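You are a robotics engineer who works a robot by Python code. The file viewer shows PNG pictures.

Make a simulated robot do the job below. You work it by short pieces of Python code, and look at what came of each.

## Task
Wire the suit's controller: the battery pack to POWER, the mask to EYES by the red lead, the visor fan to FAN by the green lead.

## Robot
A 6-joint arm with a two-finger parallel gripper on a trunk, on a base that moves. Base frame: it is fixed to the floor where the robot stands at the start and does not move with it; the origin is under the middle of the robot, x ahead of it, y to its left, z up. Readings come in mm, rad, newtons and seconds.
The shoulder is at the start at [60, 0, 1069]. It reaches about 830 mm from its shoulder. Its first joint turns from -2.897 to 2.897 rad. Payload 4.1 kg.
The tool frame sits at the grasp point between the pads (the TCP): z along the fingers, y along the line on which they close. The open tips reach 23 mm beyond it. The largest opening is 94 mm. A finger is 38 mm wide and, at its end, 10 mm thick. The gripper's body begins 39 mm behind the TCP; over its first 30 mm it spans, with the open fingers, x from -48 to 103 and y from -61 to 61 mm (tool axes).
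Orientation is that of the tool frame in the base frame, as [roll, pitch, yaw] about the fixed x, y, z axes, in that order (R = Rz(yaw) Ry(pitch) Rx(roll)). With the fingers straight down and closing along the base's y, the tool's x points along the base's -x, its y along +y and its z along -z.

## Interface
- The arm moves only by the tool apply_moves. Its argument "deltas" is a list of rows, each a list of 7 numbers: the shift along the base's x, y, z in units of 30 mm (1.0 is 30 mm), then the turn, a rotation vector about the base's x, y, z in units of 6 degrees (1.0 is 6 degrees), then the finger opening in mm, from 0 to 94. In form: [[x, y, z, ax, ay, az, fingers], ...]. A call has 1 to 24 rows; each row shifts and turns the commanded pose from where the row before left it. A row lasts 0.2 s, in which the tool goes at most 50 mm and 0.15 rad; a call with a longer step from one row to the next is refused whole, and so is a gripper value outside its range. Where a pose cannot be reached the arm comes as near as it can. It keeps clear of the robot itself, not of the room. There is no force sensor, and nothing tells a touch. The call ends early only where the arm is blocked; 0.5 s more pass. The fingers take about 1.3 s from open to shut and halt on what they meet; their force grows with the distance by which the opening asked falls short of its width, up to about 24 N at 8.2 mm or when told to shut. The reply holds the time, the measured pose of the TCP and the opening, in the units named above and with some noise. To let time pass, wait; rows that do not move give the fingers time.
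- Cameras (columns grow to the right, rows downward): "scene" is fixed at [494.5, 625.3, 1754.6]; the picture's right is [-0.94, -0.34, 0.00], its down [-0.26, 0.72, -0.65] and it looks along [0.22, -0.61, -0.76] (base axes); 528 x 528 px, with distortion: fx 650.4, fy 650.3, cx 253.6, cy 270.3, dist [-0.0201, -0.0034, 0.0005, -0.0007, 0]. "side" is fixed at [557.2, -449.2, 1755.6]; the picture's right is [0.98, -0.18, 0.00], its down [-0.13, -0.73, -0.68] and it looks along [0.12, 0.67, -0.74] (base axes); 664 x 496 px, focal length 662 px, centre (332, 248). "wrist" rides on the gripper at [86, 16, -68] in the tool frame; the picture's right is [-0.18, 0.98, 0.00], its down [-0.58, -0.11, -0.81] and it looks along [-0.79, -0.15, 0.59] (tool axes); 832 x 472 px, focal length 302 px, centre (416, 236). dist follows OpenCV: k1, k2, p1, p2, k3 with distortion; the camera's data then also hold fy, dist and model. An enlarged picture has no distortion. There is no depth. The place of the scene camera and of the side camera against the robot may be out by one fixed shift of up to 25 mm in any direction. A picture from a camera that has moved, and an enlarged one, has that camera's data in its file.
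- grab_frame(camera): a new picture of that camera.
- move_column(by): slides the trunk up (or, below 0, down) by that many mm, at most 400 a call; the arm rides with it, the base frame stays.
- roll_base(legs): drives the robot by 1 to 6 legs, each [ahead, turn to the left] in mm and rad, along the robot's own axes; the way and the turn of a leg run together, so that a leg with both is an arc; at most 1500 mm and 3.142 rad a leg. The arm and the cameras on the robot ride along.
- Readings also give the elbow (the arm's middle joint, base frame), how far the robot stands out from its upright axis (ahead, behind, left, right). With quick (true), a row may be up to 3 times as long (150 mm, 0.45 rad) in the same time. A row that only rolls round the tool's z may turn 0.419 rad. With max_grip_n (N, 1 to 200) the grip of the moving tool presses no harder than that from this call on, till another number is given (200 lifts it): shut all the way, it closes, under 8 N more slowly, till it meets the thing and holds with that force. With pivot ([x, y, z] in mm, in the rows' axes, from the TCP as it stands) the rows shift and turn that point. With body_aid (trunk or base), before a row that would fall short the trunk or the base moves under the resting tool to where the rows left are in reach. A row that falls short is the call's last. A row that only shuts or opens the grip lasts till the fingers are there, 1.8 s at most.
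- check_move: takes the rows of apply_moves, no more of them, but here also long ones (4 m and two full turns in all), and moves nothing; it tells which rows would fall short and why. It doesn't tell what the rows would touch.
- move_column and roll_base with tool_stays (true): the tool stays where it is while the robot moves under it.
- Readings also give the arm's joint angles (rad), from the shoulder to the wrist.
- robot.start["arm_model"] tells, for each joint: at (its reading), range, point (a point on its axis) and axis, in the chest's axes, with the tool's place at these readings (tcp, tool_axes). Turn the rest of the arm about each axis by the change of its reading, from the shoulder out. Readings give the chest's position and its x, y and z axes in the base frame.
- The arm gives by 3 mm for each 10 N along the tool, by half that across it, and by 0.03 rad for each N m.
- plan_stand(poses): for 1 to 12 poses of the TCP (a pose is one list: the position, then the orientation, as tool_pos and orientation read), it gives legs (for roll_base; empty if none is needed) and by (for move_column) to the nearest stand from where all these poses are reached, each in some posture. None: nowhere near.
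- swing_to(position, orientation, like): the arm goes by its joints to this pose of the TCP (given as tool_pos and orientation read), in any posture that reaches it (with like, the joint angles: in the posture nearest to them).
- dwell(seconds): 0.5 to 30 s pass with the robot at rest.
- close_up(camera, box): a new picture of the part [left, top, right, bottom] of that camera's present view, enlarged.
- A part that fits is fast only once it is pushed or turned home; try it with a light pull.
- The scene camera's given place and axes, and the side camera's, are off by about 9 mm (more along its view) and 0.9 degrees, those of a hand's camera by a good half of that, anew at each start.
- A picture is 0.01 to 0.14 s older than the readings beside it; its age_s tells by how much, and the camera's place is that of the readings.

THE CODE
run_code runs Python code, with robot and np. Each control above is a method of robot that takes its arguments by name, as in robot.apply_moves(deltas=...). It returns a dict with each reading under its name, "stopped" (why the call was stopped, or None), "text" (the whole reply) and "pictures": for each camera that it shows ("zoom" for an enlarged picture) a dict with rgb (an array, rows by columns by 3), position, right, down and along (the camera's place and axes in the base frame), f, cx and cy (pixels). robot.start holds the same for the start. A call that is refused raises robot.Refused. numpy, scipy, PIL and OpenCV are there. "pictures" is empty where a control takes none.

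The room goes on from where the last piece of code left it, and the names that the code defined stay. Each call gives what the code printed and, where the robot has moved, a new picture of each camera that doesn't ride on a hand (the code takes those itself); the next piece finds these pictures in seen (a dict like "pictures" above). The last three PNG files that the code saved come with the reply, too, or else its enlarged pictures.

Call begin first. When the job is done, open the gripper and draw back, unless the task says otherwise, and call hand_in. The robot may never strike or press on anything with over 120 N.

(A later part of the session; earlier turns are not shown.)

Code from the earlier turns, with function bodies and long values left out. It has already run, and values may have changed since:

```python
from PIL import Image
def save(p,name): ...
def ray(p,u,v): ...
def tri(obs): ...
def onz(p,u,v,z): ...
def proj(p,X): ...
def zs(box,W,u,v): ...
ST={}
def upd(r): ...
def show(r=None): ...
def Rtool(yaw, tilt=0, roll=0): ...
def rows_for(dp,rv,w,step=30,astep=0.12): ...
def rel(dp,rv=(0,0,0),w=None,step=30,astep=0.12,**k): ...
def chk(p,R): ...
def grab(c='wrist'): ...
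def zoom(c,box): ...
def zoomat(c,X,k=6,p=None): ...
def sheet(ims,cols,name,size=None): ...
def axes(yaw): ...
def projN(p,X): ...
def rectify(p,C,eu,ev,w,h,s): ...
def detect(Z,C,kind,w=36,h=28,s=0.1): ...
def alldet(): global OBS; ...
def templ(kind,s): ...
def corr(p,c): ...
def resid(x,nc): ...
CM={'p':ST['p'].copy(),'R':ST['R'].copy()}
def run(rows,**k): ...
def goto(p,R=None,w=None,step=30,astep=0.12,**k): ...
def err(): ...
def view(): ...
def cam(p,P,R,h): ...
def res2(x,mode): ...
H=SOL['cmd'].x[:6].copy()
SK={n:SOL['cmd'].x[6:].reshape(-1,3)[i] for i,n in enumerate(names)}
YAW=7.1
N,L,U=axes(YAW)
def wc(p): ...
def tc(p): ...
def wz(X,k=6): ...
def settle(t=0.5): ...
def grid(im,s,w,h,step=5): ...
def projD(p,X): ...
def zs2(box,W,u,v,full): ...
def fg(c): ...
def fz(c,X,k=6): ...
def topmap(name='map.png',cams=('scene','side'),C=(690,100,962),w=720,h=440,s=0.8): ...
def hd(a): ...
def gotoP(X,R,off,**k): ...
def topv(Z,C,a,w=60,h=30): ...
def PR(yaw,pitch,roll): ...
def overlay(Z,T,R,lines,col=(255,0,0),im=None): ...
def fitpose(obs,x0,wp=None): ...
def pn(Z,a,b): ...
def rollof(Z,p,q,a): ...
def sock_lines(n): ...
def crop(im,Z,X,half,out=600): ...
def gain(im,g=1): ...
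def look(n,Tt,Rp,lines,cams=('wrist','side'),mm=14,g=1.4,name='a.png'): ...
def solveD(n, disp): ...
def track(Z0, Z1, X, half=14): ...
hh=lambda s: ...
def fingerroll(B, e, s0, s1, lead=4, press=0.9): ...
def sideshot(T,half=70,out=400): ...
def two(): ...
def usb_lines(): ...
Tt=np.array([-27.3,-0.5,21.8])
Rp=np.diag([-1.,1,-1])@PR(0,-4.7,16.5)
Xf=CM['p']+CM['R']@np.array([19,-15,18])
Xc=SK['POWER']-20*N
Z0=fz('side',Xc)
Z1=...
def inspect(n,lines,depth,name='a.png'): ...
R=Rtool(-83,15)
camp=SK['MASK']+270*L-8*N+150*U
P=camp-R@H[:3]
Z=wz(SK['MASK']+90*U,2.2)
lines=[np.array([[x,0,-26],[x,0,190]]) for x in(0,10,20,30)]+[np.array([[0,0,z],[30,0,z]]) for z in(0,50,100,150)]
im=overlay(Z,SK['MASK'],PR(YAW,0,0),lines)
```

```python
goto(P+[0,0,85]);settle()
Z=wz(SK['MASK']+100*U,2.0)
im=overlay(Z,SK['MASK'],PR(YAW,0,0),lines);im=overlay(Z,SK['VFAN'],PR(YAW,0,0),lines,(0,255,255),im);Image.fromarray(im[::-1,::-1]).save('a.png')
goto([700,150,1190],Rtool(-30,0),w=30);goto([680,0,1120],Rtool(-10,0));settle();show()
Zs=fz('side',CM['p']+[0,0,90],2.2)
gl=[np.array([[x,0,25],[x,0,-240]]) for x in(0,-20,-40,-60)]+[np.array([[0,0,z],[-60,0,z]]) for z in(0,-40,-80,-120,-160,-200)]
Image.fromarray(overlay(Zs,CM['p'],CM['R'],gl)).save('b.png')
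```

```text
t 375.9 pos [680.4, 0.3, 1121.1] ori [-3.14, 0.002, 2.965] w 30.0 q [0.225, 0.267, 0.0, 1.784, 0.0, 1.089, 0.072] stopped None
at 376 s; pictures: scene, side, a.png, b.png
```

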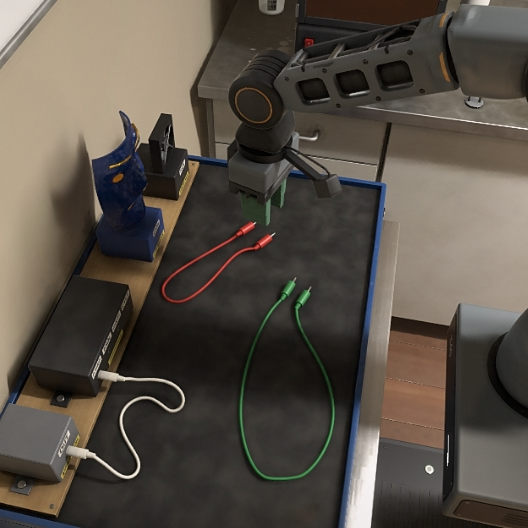

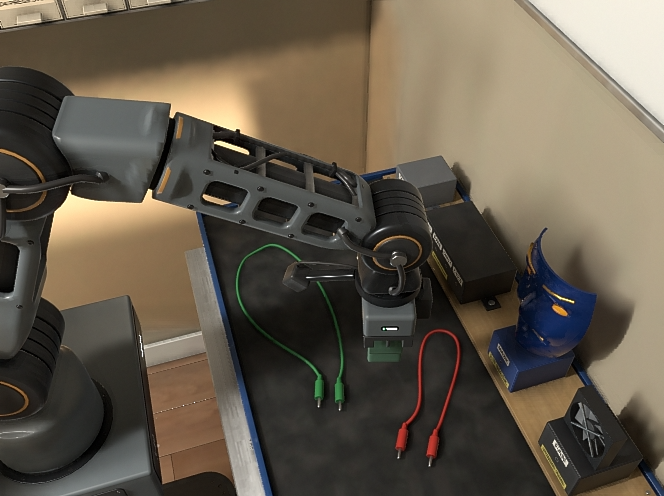

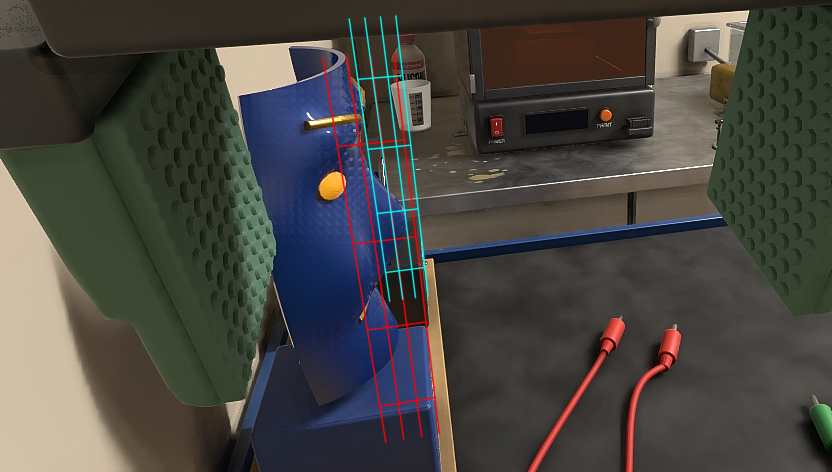

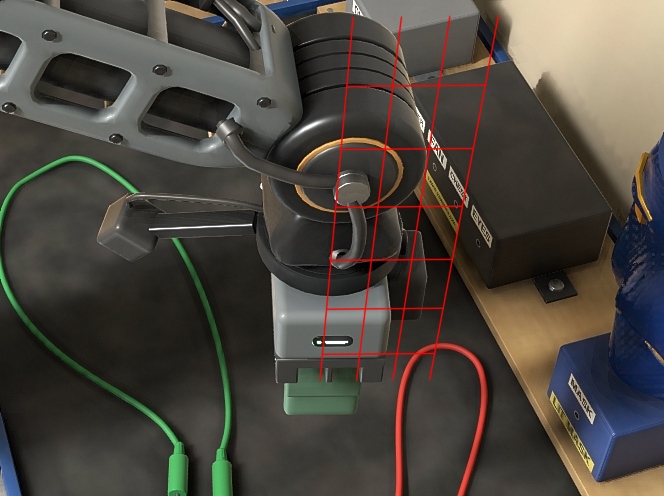

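```python
C=np.array([733,-78,966.])
goto([722,-72,1040],Rtool(-25,0),w=60);settle();Z2=wz(C,4.5);print(err())
goto([738,-68,1018],Rtool(-115,0),w=30);settle();Z3=wz(C,4);show();print(err())
save(Z2,'b.png');save(Z3,'c.png')
```

```text
(array([ 2. , -0.3,  0.9]), array([0.13, 0.19, 0.1 ]))
t 381.4 pos [740.0, -67.0, 1017.5] ori [3.142, 0.001, 1.133] w 29.9 q [0.349, 0.611, 0.0, 1.59, -0.002, 0.941, 1.778] stopped None
(array([ 2. ,  1. , -0.5]), array([-0.04,  0.05, -0.08]))
at 381 s; pictures: scene, side, b.png, c.png
```

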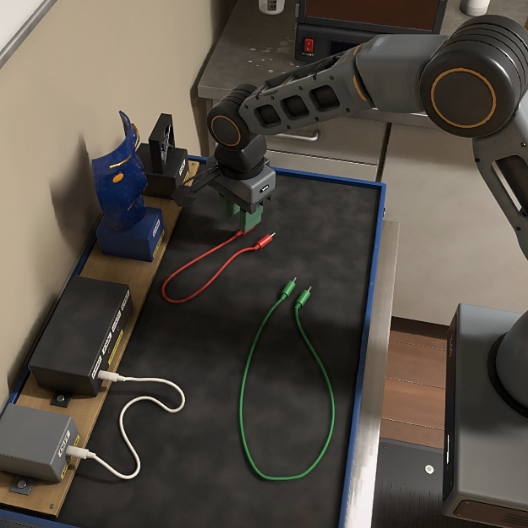

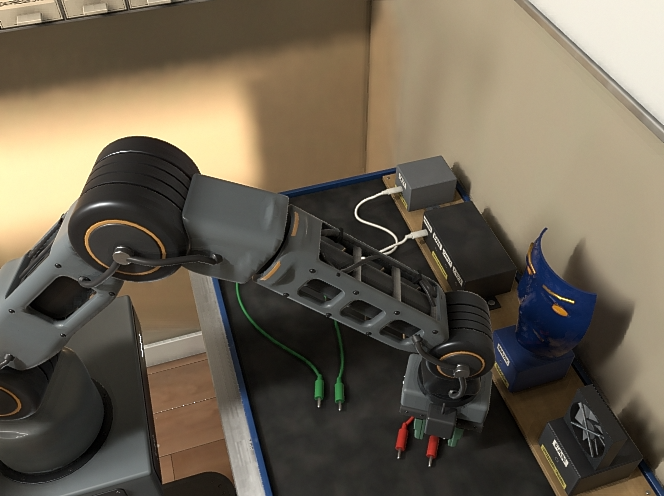

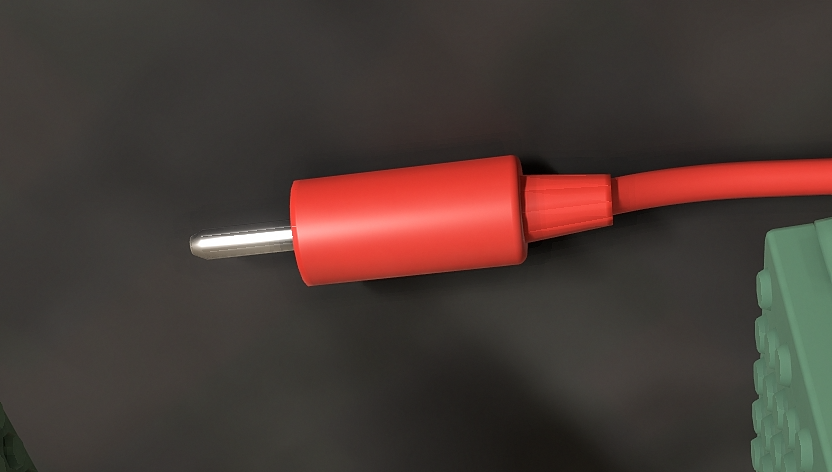

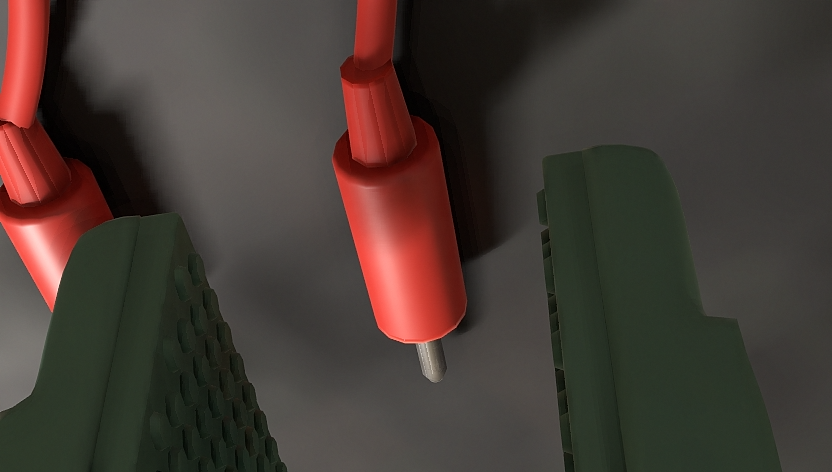

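```python
def axis_of(ns,hint):
    a=np.linalg.svd(np.array(ns))[2][-1];a*=np.sign(a@hd(hint));y=np.degrees(np.arctan2(a[1],a[0]));p=np.degrees(np.arcsin(a[2]));print('yaw',y,'pitch',p,np.degrees(np.array(ns)@a));return a,y,p
ns=[pn(Z2,(300,180),(510,155)),pn(Z2,(312,286),(516,264)),pn(Z3,(334,170),(376,322)),pn(Z3,(440,150),(466,298))]
a,y1,p1=axis_of(ns,-115)
T1,e1=tri([(Z2,191,245),(Z3,435.5,378)]);print(T1,e1)
up=np.cross(a,hd(y1+90))
o,d=ray(Z2,400,220);v=np.cross(d,a);v/=np.linalg.norm(v)
Image.fromarray(grid(rectify(Z2,T1-25*a,a,v,60,24,.0625),.0625,60,24)).save('a.png')
```

```text
yaw -115.46696656215894 pitch -3.4798727685047535 [ 0.06 -0.08  0.13 -0.14]
[ 719.82 -101.68  963.46] [0.01, 0.01]
at 381 s; pictures: a.png
```

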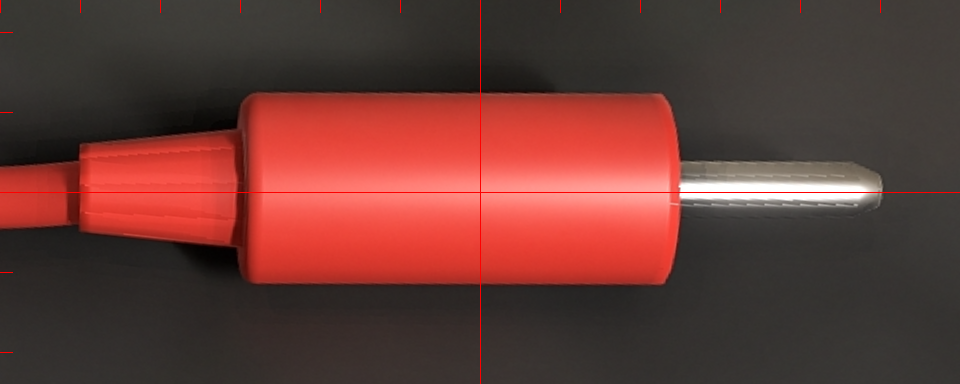

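```python
def jack_lines():
    t=np.linspace(0,2*np.pi,25);Ls=[]
    for x,r in((0,.9),(-1.8,1.75),(-13.8,1.75),(-13.8,5.95),(-39.6,5.95),(-50,2.8)): Ls.append(np.c_[np.full(25,x),r*np.cos(t),r*np.sin(t)])
    for s in(-1,1):
        Ls.append(np.array([[-13.8,5.95*s,0],[-39.6,5.95*s,0]]));Ls.append(np.array([[0,.9*s,0],[-1.8,1.75*s,0],[-13.8,1.75*s,0]]))
    return Ls
def pick(T1,y1,p1,back,z=985.0,w=24,tilt=0):
    G=T1-back*hd(y1);R=Rtool(y1,tilt)
    P=np.array([G[0],G[1],z])-hd(y1)*20*np.sin(np.radians(tilt))
    goto(P+[0,0,22],R,w=w);goto(P+[0,0,6],step=8);goto(P,step=3);settle();print(err())
    Z=wz(G+[0,0,2],3.6);im=overlay(Z,T1,PR(y1,p1,0),jack_lines());return im
def grip():
    rel([0,0,0],w=0,max_grip_n=7);settle();print(ST['w'])
    rel([0,0,0],w=0,max_grip_n=24);settle();print(ST['w'])
def inhand(Tt,Rp,name='b.png'):
    Tn=CM['p']+CM['R']@Tt
    qs=sideshot(Tn-8*(CM['R']@Rp[:,0]),80,520);X=CM['p']+CM['R']@np.array([-8,0,20]);Zw=wz(X,4.2);qw=crop(gain(Zw['rgb'],1.4),Zw,X,236,520)
    sheet([qs['rgb'],qw['rgb'],overlay(qs,Tn,CM['R']@Rp,jack_lines()),overlay(qw,Tn,CM['R']@Rp,jack_lines())],2,name)
im=pick(T1,y1,p1,35.5);Image.fromarray(im).save('a.png')
Tt=CM['R'].T@(T1-CM['p']);Rp=CM['R'].T@PR(y1,p1,0);print(Tt)
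grip();rel([3,6,35],step=8);settle();inhand(Tt,Rp)
```

```text
(array([ 0.62, -0.07,  0.9 ]), array([-0.09,  0.08,  0.04]))
[-35.5   -0.    21.54]
11.0
10.9
at 389 s; pictures: scene, side, a.png, b.png
```

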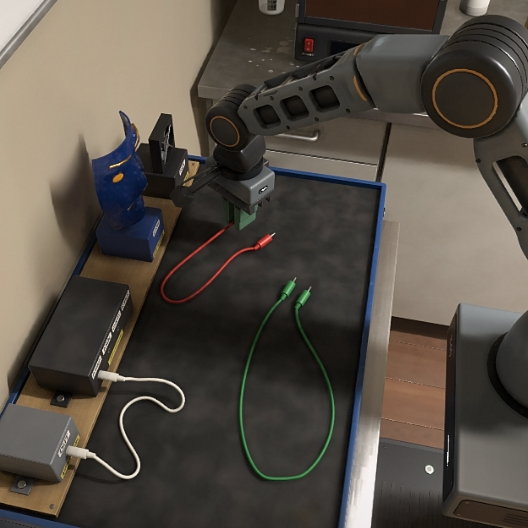

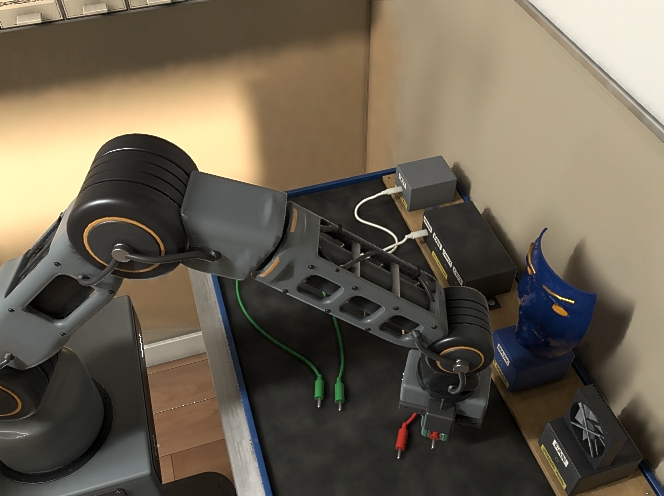

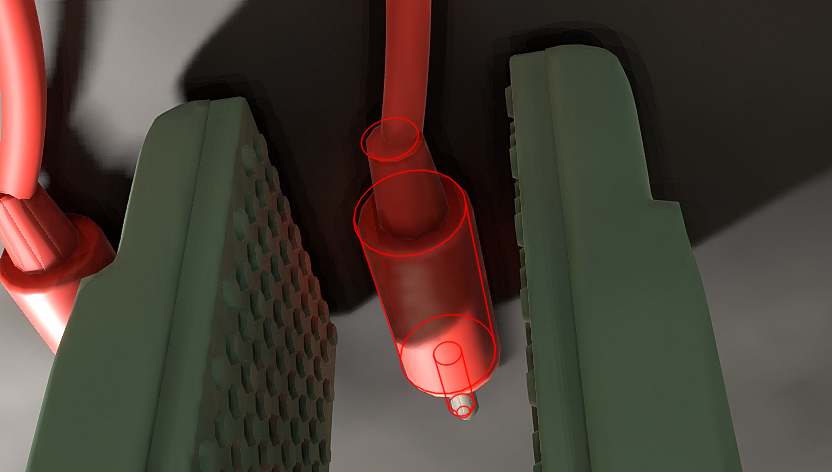

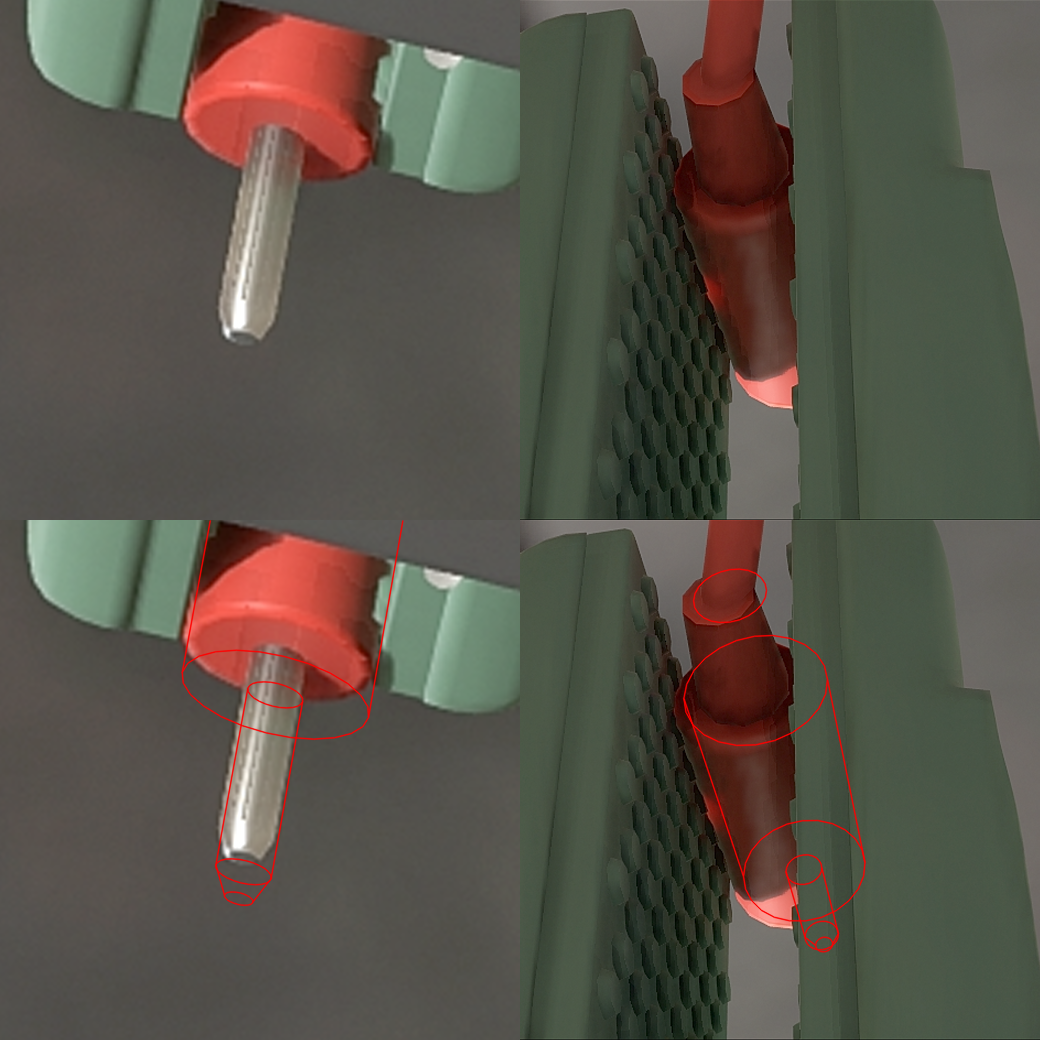

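```python
Tt=np.array([-35.6,-0.55,21.2])
for P,y in(([730,-30,1090],-100),([705,30,1140],-65),([680,110,1110],-25),([690,135,1050],0)):
    goto(P,Rtool(y),step=15,astep=.1)
Rins=PR(YAW,0,0)@Rp.T
gotoP(SK['EYES']-25*N,Rins,Tt,step=12,astep=.08);settle();show();print(err())
topmap();save(grab(),'a.png')
```

```text
t 398.9 pos [771.1, 146.0, 1016.4] ori [3.139, 0.058, -3.025] w 10.9 q [-0.07, 0.668, 0.0, 1.501, -0.002, 0.915, 0.073] stopped None
(array([ 0.33, -0.56,  1.03]), array([ 0.13,  0.17, -0.41]))
at 399 s; pictures: scene, side, map.png, a.png
```

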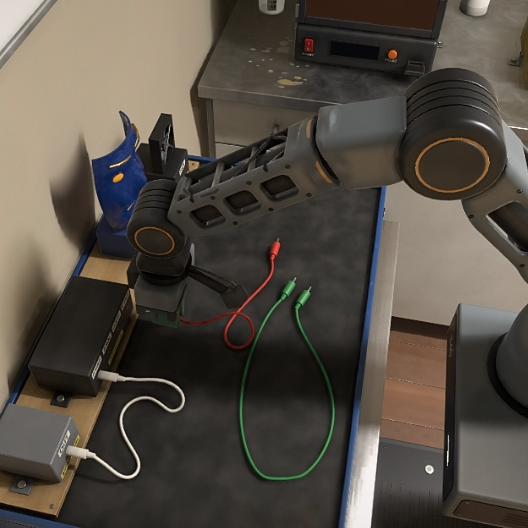

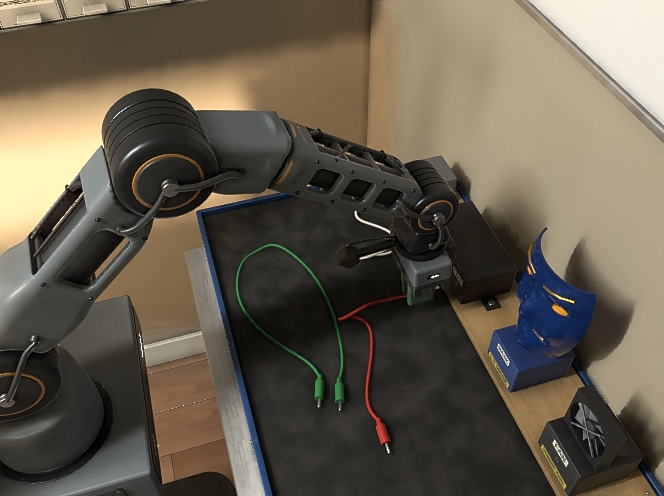

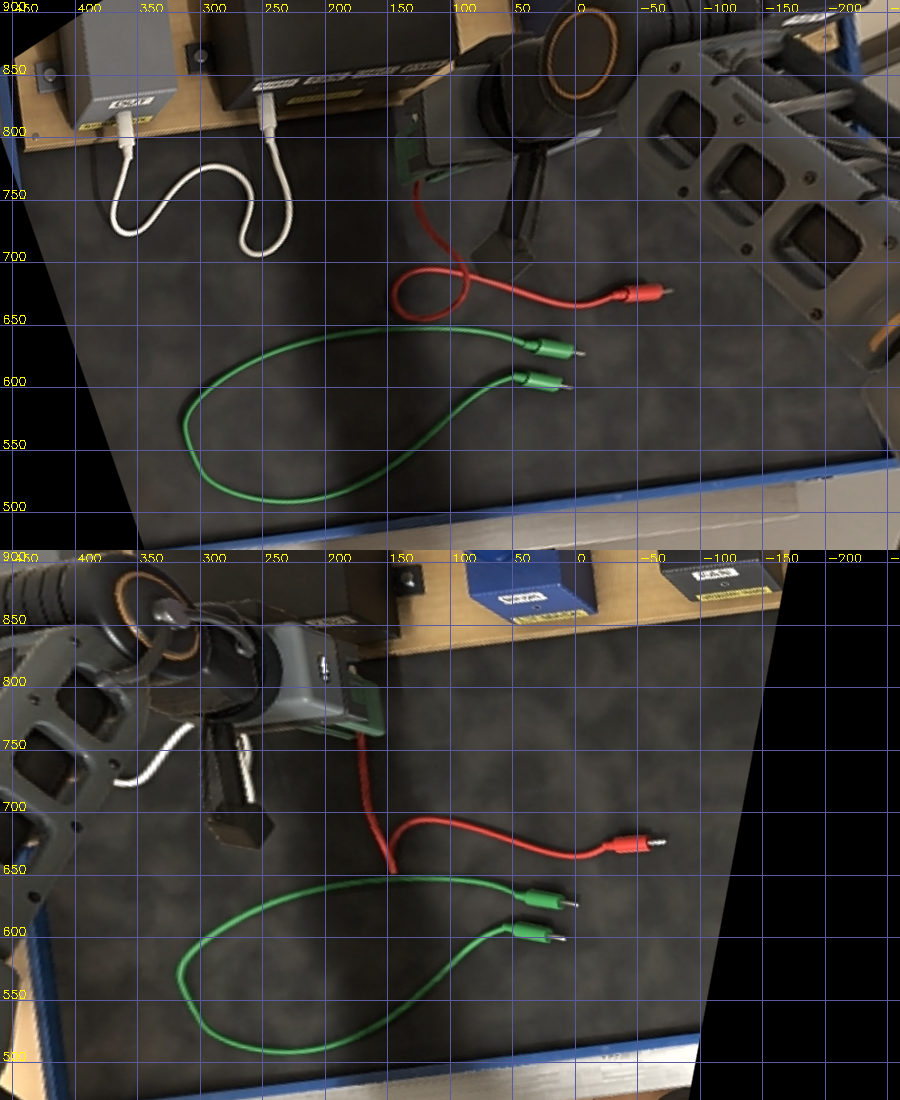

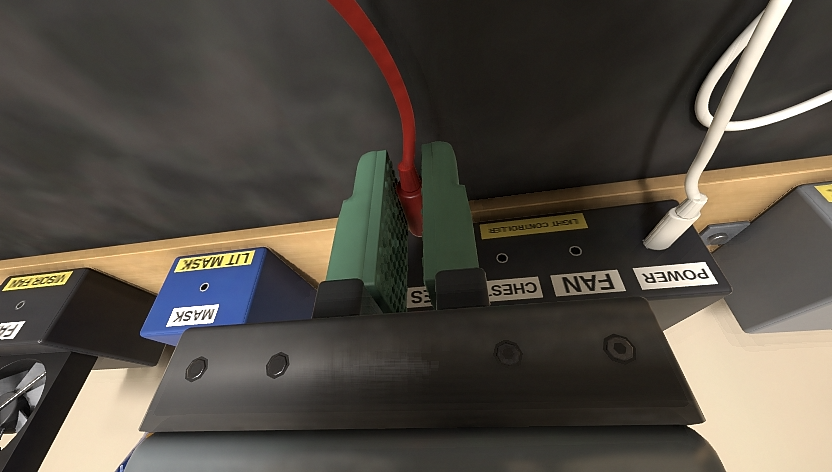

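```python
def wrist_off(ns,verbose=True):
    A=[];b=[]
    for n in ns:
        Z=wz(SK[n],6);mx,uv,im=detect(Z,SK[n],'r',20,18)
        if mx<.75: print(n,'no',round(mx,2));continue
        o,d=ray(Z,*uv);M=np.eye(3)-np.outer(d,d);r=M@(SK[n]-o);w=150/np.linalg.norm(SK[n]-o)
        A+=list(M*w);b+=list(r*w)
        if verbose: print(n,round(mx,2),'miss N,L,U',np.array([N,L,U])@r)
    A=np.array(A+list(np.eye(3)*.05));b=np.array(b+[0,0,0]);t=np.linalg.lstsq(A,b,rcond=None)[0]
    t=np.array([N,L,U])@t;print('true - commanded (N,L,U)',t);return t
def relsock(n): return np.array([N,L,U])@(CM['p']+CM['R']@Tt-SK[n])
gotoP(SK['EYES']-4*N,Rins,Tt,step=5);settle();show();print(err())
t=wrist_off(['CHEST','FAN','MASK','VFAN']);print('tip rel socket',relsock('EYES')+t)
look('EYES',Tt,Rp,jack_lines(),cams=('wrist','side','scene'),mm=14)
```

```text
t 401.2 pos [793.6, 149.5, 1015.5] ori [3.139, 0.058, -3.025] w 10.9 q [-0.066, 0.733, 0.0, 1.388, -0.002, 0.963, 0.072] stopped None
(array([1.99, 0.34, 0.13]), array([ 0.13,  0.17, -0.41]))
CHEST 0.83 miss N,L,U [0.23 0.29 0.45]
FAN 0.85 miss N,L,U [0.28 0.14 0.55]
MASK 0.82 miss N,L,U [-0.24  0.01 -0.41]
VFAN no 0.0
true - commanded (N,L,U) [0.09 0.2  0.35]
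tip rel socket [-3.91  0.2   0.35]
at 401 s; pictures: scene, side, a.png
```

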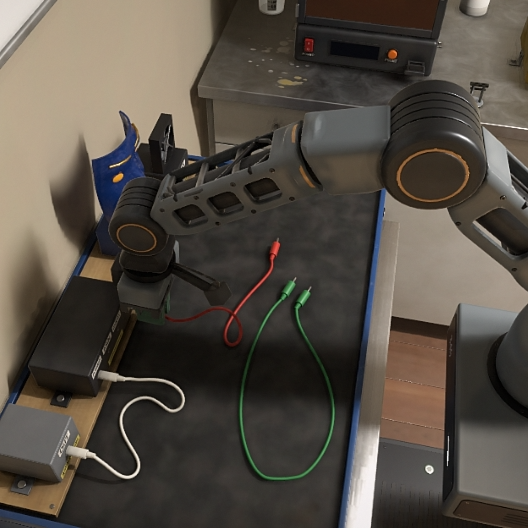

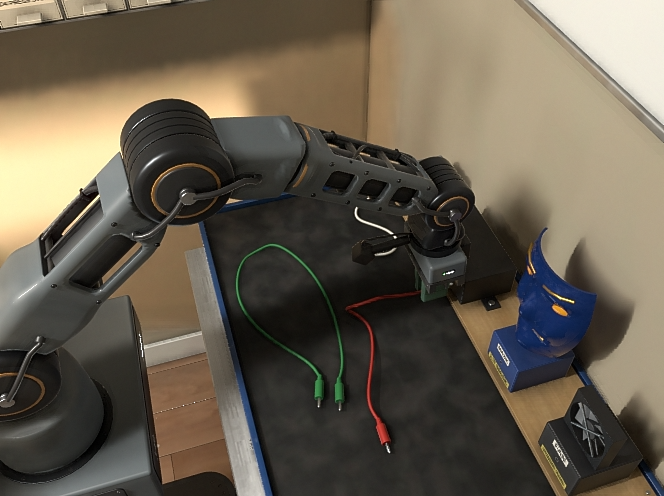

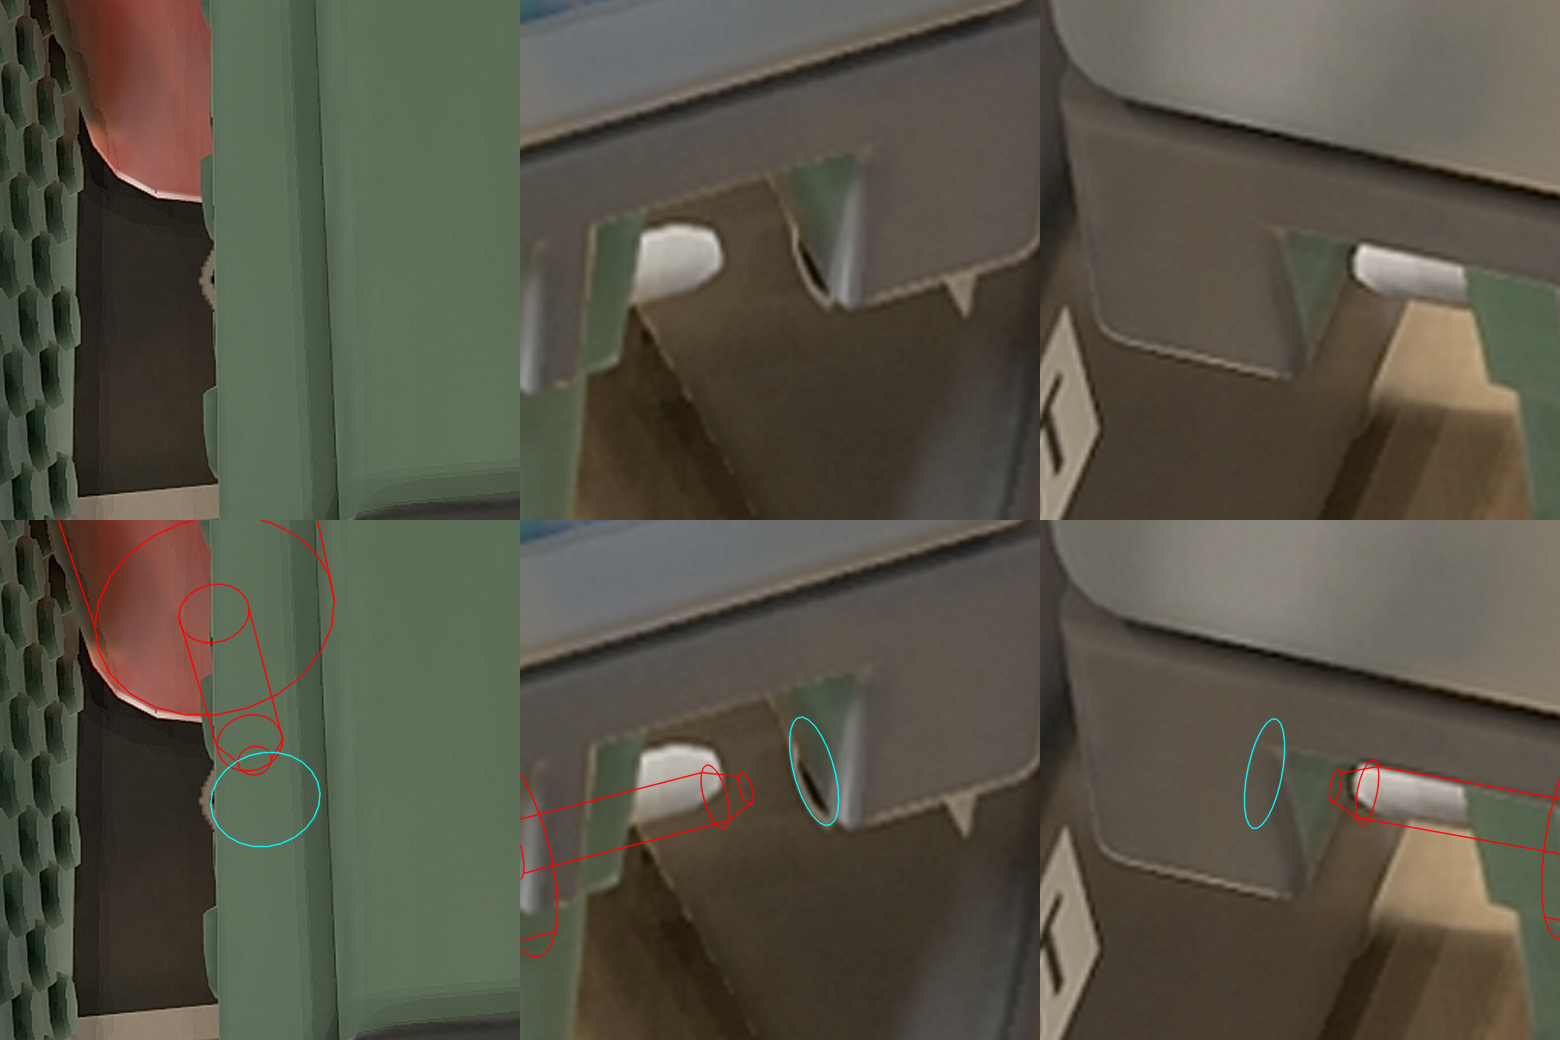

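```python
D=solveD('EYES',{'wrist':(6,6),'side':(-27,-18),'scene':(22,-3)})
now=relsock('EYES')+D;print(now)
rel(-now[1]*L-now[2]*U);rel((-now[0]-1.2)*N,step=1.5);settle();show()
look('EYES',Tt,Rp,jack_lines(),cams=('wrist','side','scene'),mm=10)
```

```text
plug is off by N,L,U [-1.61  0.52  1.43] res px [ 0.28  0.53 -0.9   0.91 -0.73 -0.23]
[-5.61  0.52  1.43]
t 403.2 pos [796.9, 147.6, 1014.5] ori [3.139, 0.058, -3.025] w 10.9 q [-0.065, 0.75, 0.0, 1.363, -0.002, 0.972, 0.068] stopped None
at 403 s; pictures: scene, side, a.png
```

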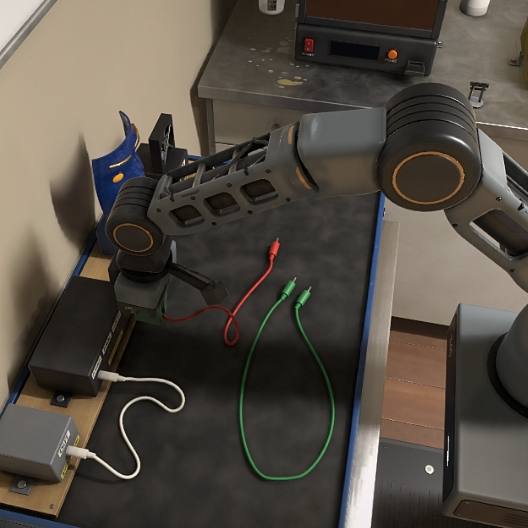

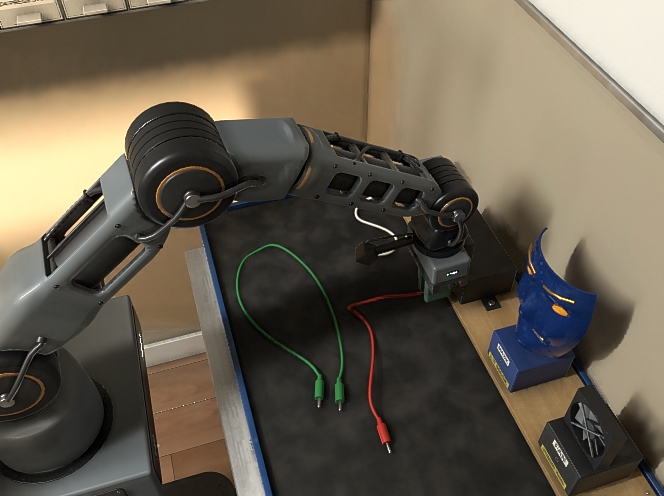

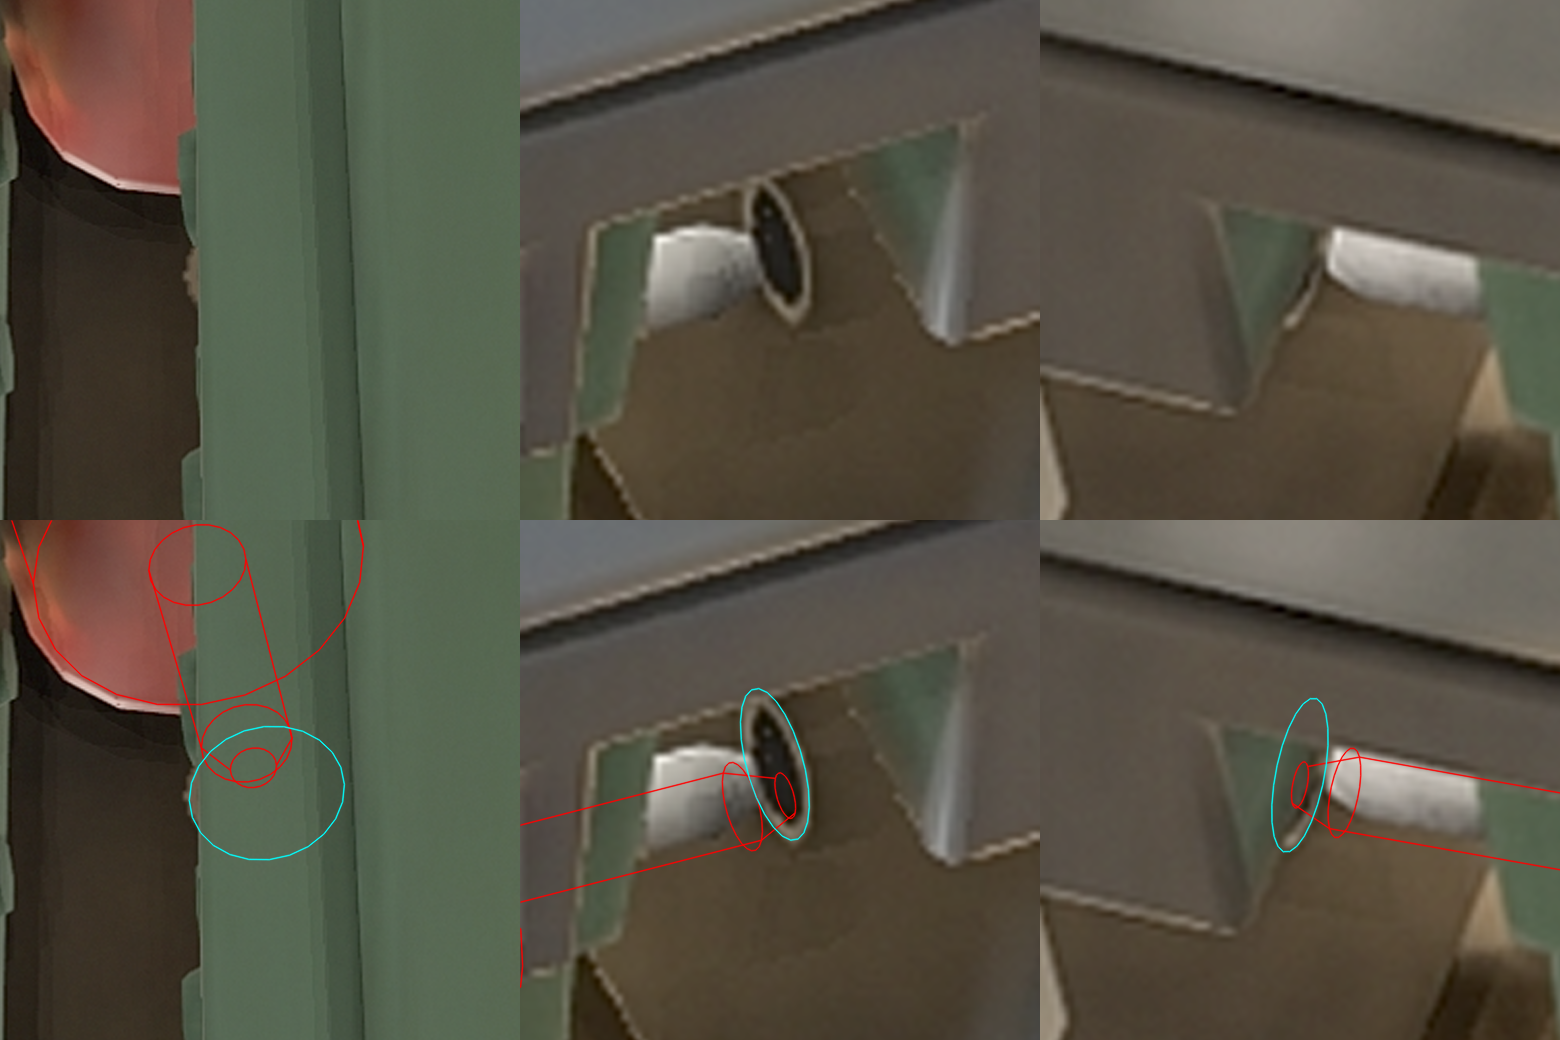

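```python
def trackN(Z0,Z1,Xf):
    d,mx=track(Z0,Z1,Xf,8);k=Z0['f']/((Xf-Z0['position'])@Z0['along']);j=(proj(Z0,Xf+N)-proj(Z0,Xf))/k
    return round(float(d@j/(j@j)),2),round(float((d[1]*j[0]-d[0]*j[1])/np.linalg.norm(j)),2),mx
Xf=CM['p']+CM['R']@np.array([19,-15,18]);Xc=SK['EYES']-28*N
Z0=fz('side',Xc);tot=0
for d in(3,3):
    rel(d*N,step=1);settle();tot+=d;Z1=fz('side',Xc);print(tot,trackN(Z0,Z1,Xf),err(),ST['w'])
look('EYES',Tt,Rp,jack_lines(),cams=('wrist','side','scene'),mm=14)
```

```text
3 (2.37, 0.63, 0.99) (array([ 1.48, -1.06, -0.74]), array([ 0.13,  0.17, -0.41])) 10.9
6 (4.86, -0.27, 1.0) (array([ 0.9 , -2.13, -1.64]), array([ 0.11,  0.29, -0.3 ])) 10.9
at 406 s; pictures: scene, side, a.png
```

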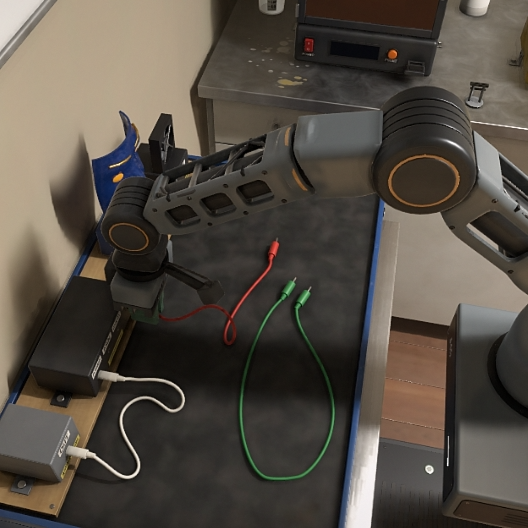

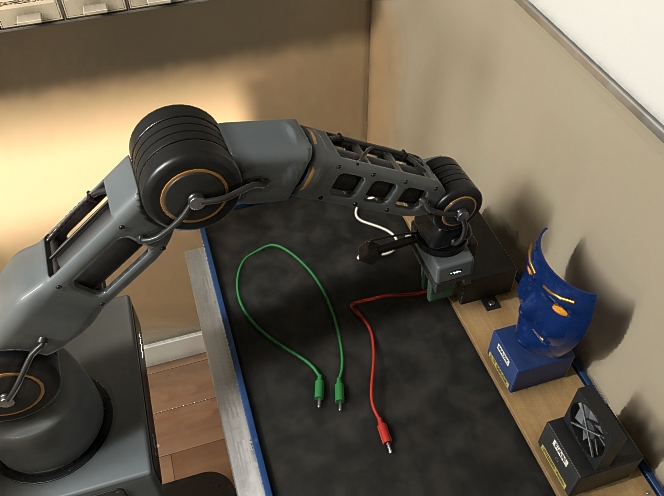

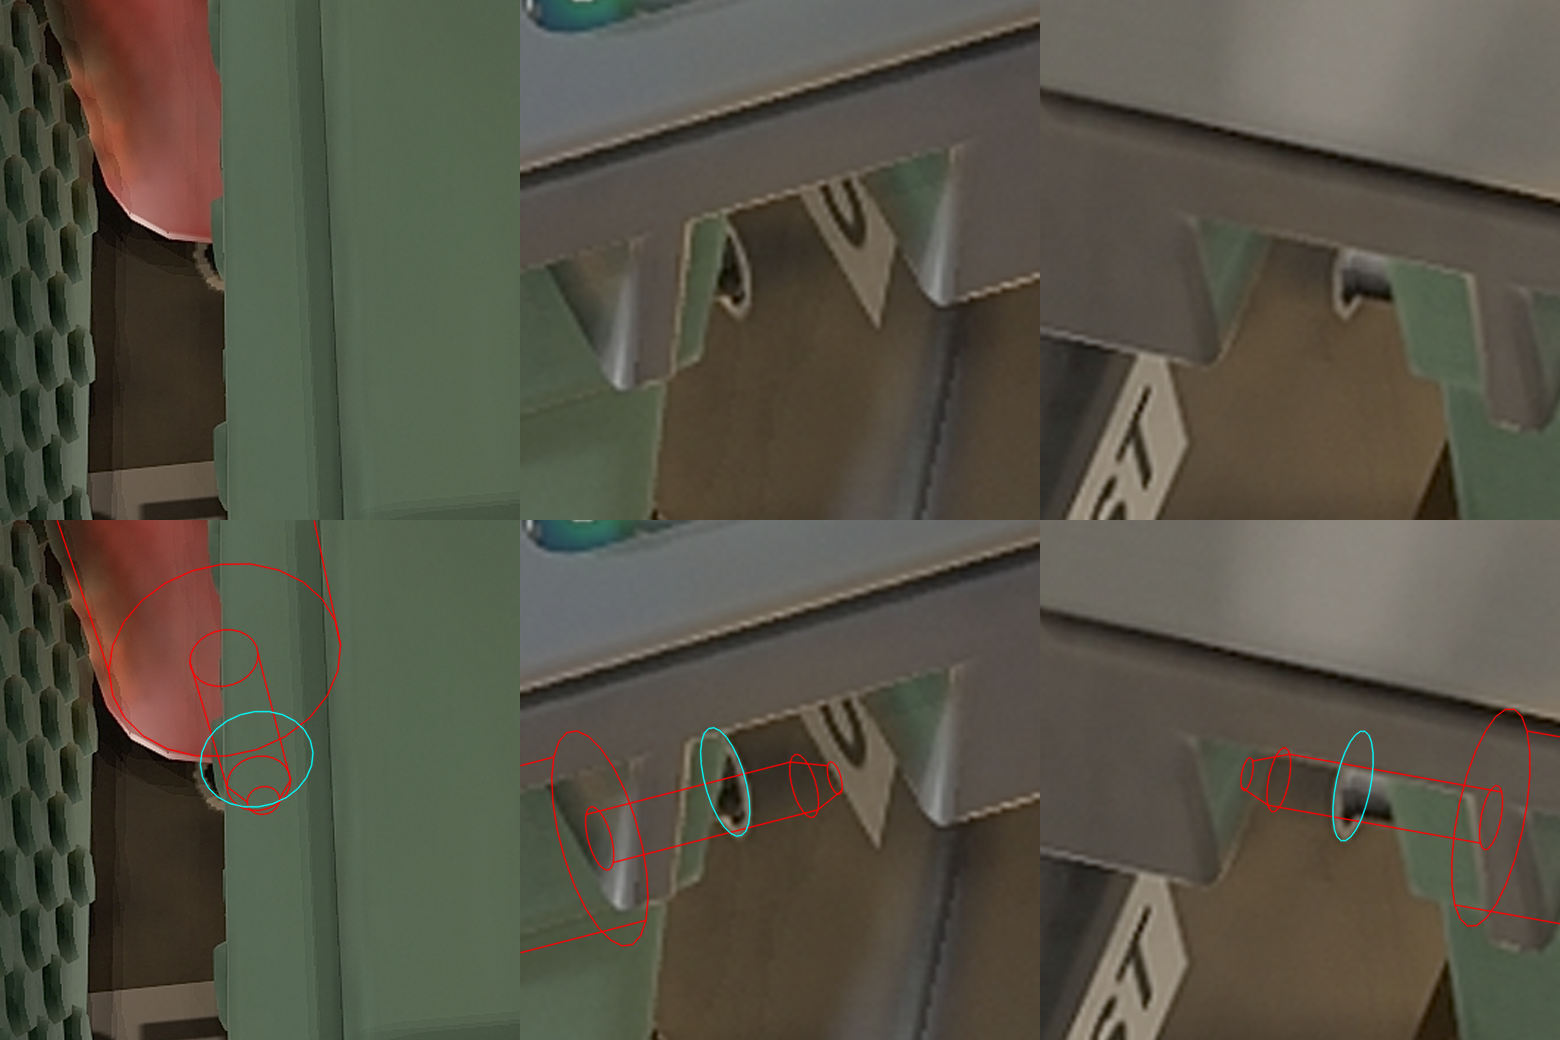

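```python
def push_home(tot,full,cam='side',maxover=5.0):
    last=None
    while True:
        d=3 if (last is None or last<full-3.5) else 1.3
        rel(d*N,step=1);settle();tot+=d;Z1=fz(cam,Xc);t=trackN(Z0,Z1,Xf);print(round(tot,1),t,err()[0],ST['w']);last=t[0]
        if tot-t[0]>maxover or tot>full+7 or t[2]<.8: return tot,t[0]
tot,adv=push_home(tot,15.0)
look('EYES',Tt,Rp,jack_lines(),cams=('wrist','side','scene'),mm=16)
```

```text
9 (7.74, -0.13, 1.0) [ 0.43 -0.1  -0.24] 10.9
12 (9.6, -0.21, 1.0) [-1.15 -1.27  0.56] 10.9
15 (11.22, -0.3, 1.0) [-2.63 -2.44 -0.54] 10.9
18 (14.91, -0.32, 1.0) [-1.61 -1.01  0.56] 10.9
19.3 (15.31, -0.36, 0.99) [-3.2  -0.67 -0.74] 10.9
20.6 (15.27, -0.47, 0.99) [-4.49 -0.73 -0.74] 10.9
at 414 s; pictures: scene, side, a.png
```

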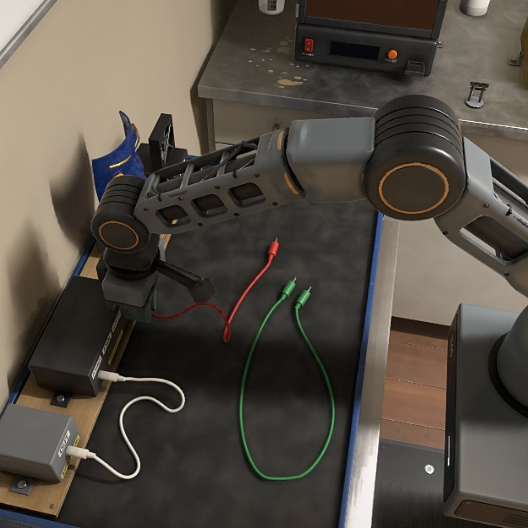

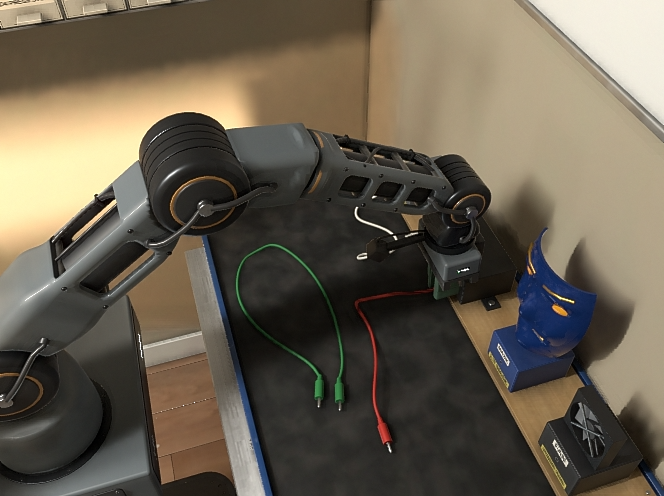

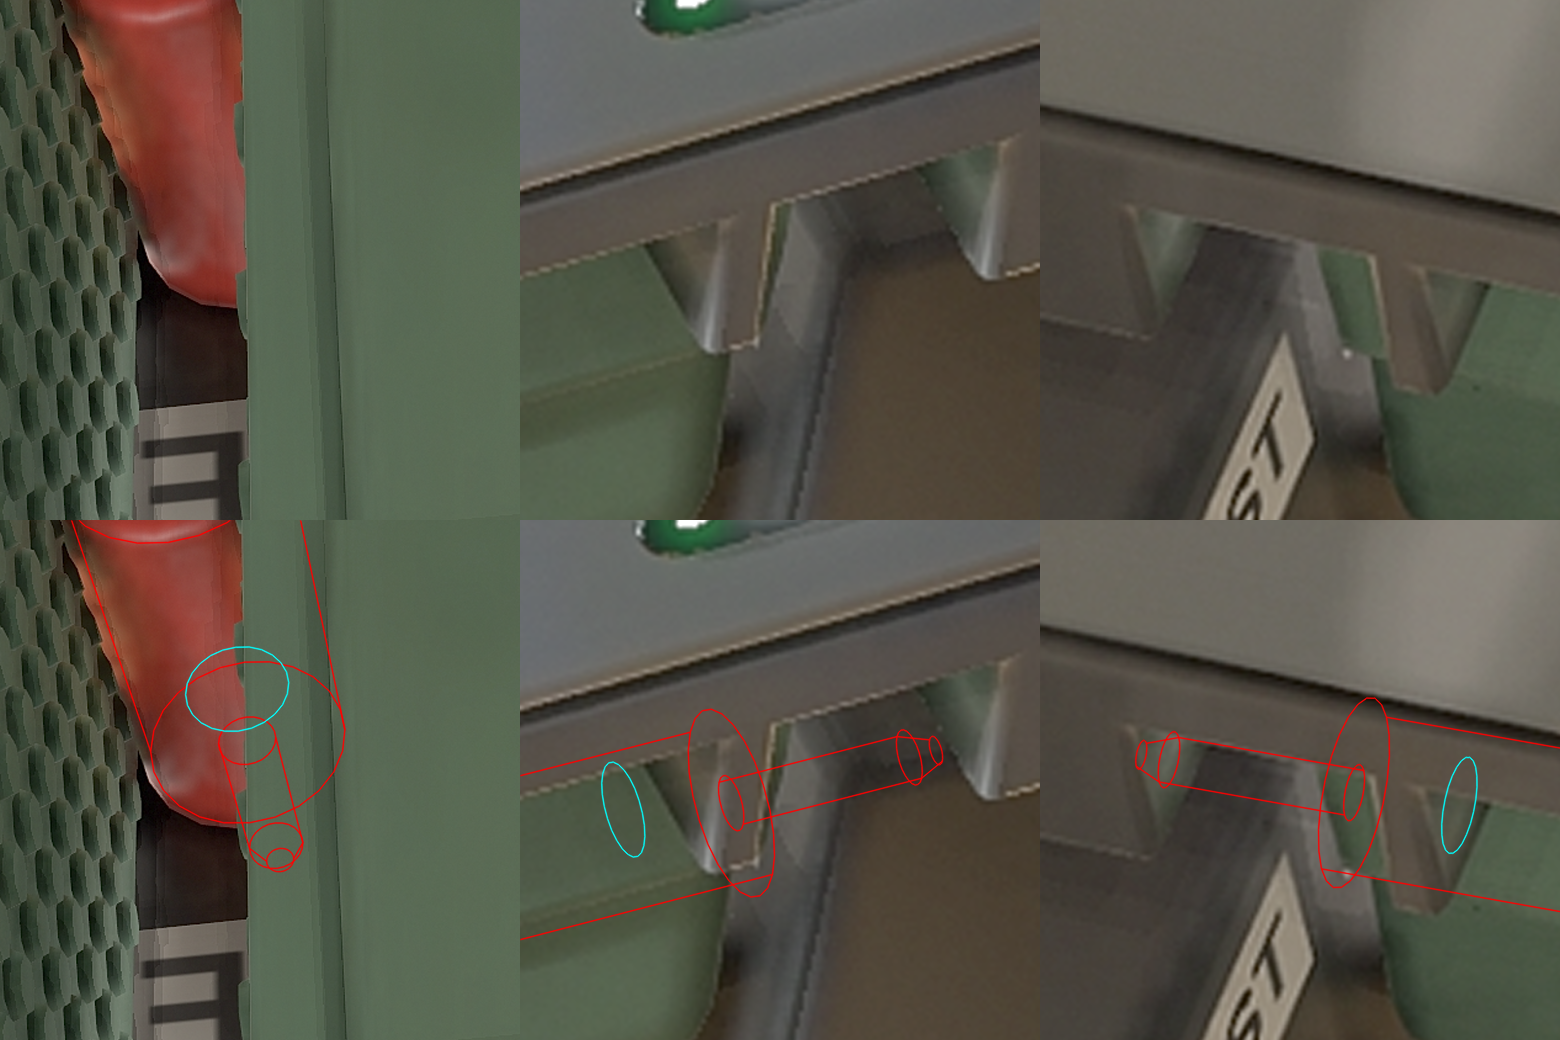

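```python
def finish(tot,adv,cam='side',w=22):
    for d in(-(tot-adv),-1.3,4.3,-2.7):
        rel(d*N,step=1);settle();print(round(d,1),trackN(Z0,fz(cam,Xc),Xf),err()[0])
    rel([0,0,0],w=w);settle();show()
finish(tot,adv)
rel(-3*N);rel(-CM['R'][:,2]*45,step=12);goto([700,80,1120],Rtool(0));goto([520,-20,1180],Rtool(-20));settle();show()
inspect('EYES',jack_lines(),13.8);topmap()
```

```text
-5.3 (15.18, -0.23, 0.99) [ 0.6  -0.07 -0.94]
-1.3 (15.17, -0.22, 0.99) [ 1.89  0.09 -0.94]
4.3 (15.25, -0.43, 0.99) [-2.17 -0.44 -0.74]
-2.7 (15.2, -0.22, 0.99) [ 0.31 -0.21 -0.94]
t 420.8 pos [813.4, 150.0, 1013.3] ori [3.138, 0.055, -3.022] w 21.6 q [-0.061, 0.801, 0.0, 1.271, 0.0, 1.012, 0.063] stopped None
t 426.6 pos [521.4, -21.0, 1179.6] ori [-3.138, -0.001, 2.792] w 21.6 q [0.36, -0.269, 0.0, 2.196, -0.003, 1.216, 0.112] stopped None
at 427 s; pictures: scene, side, a.png, map.png
```

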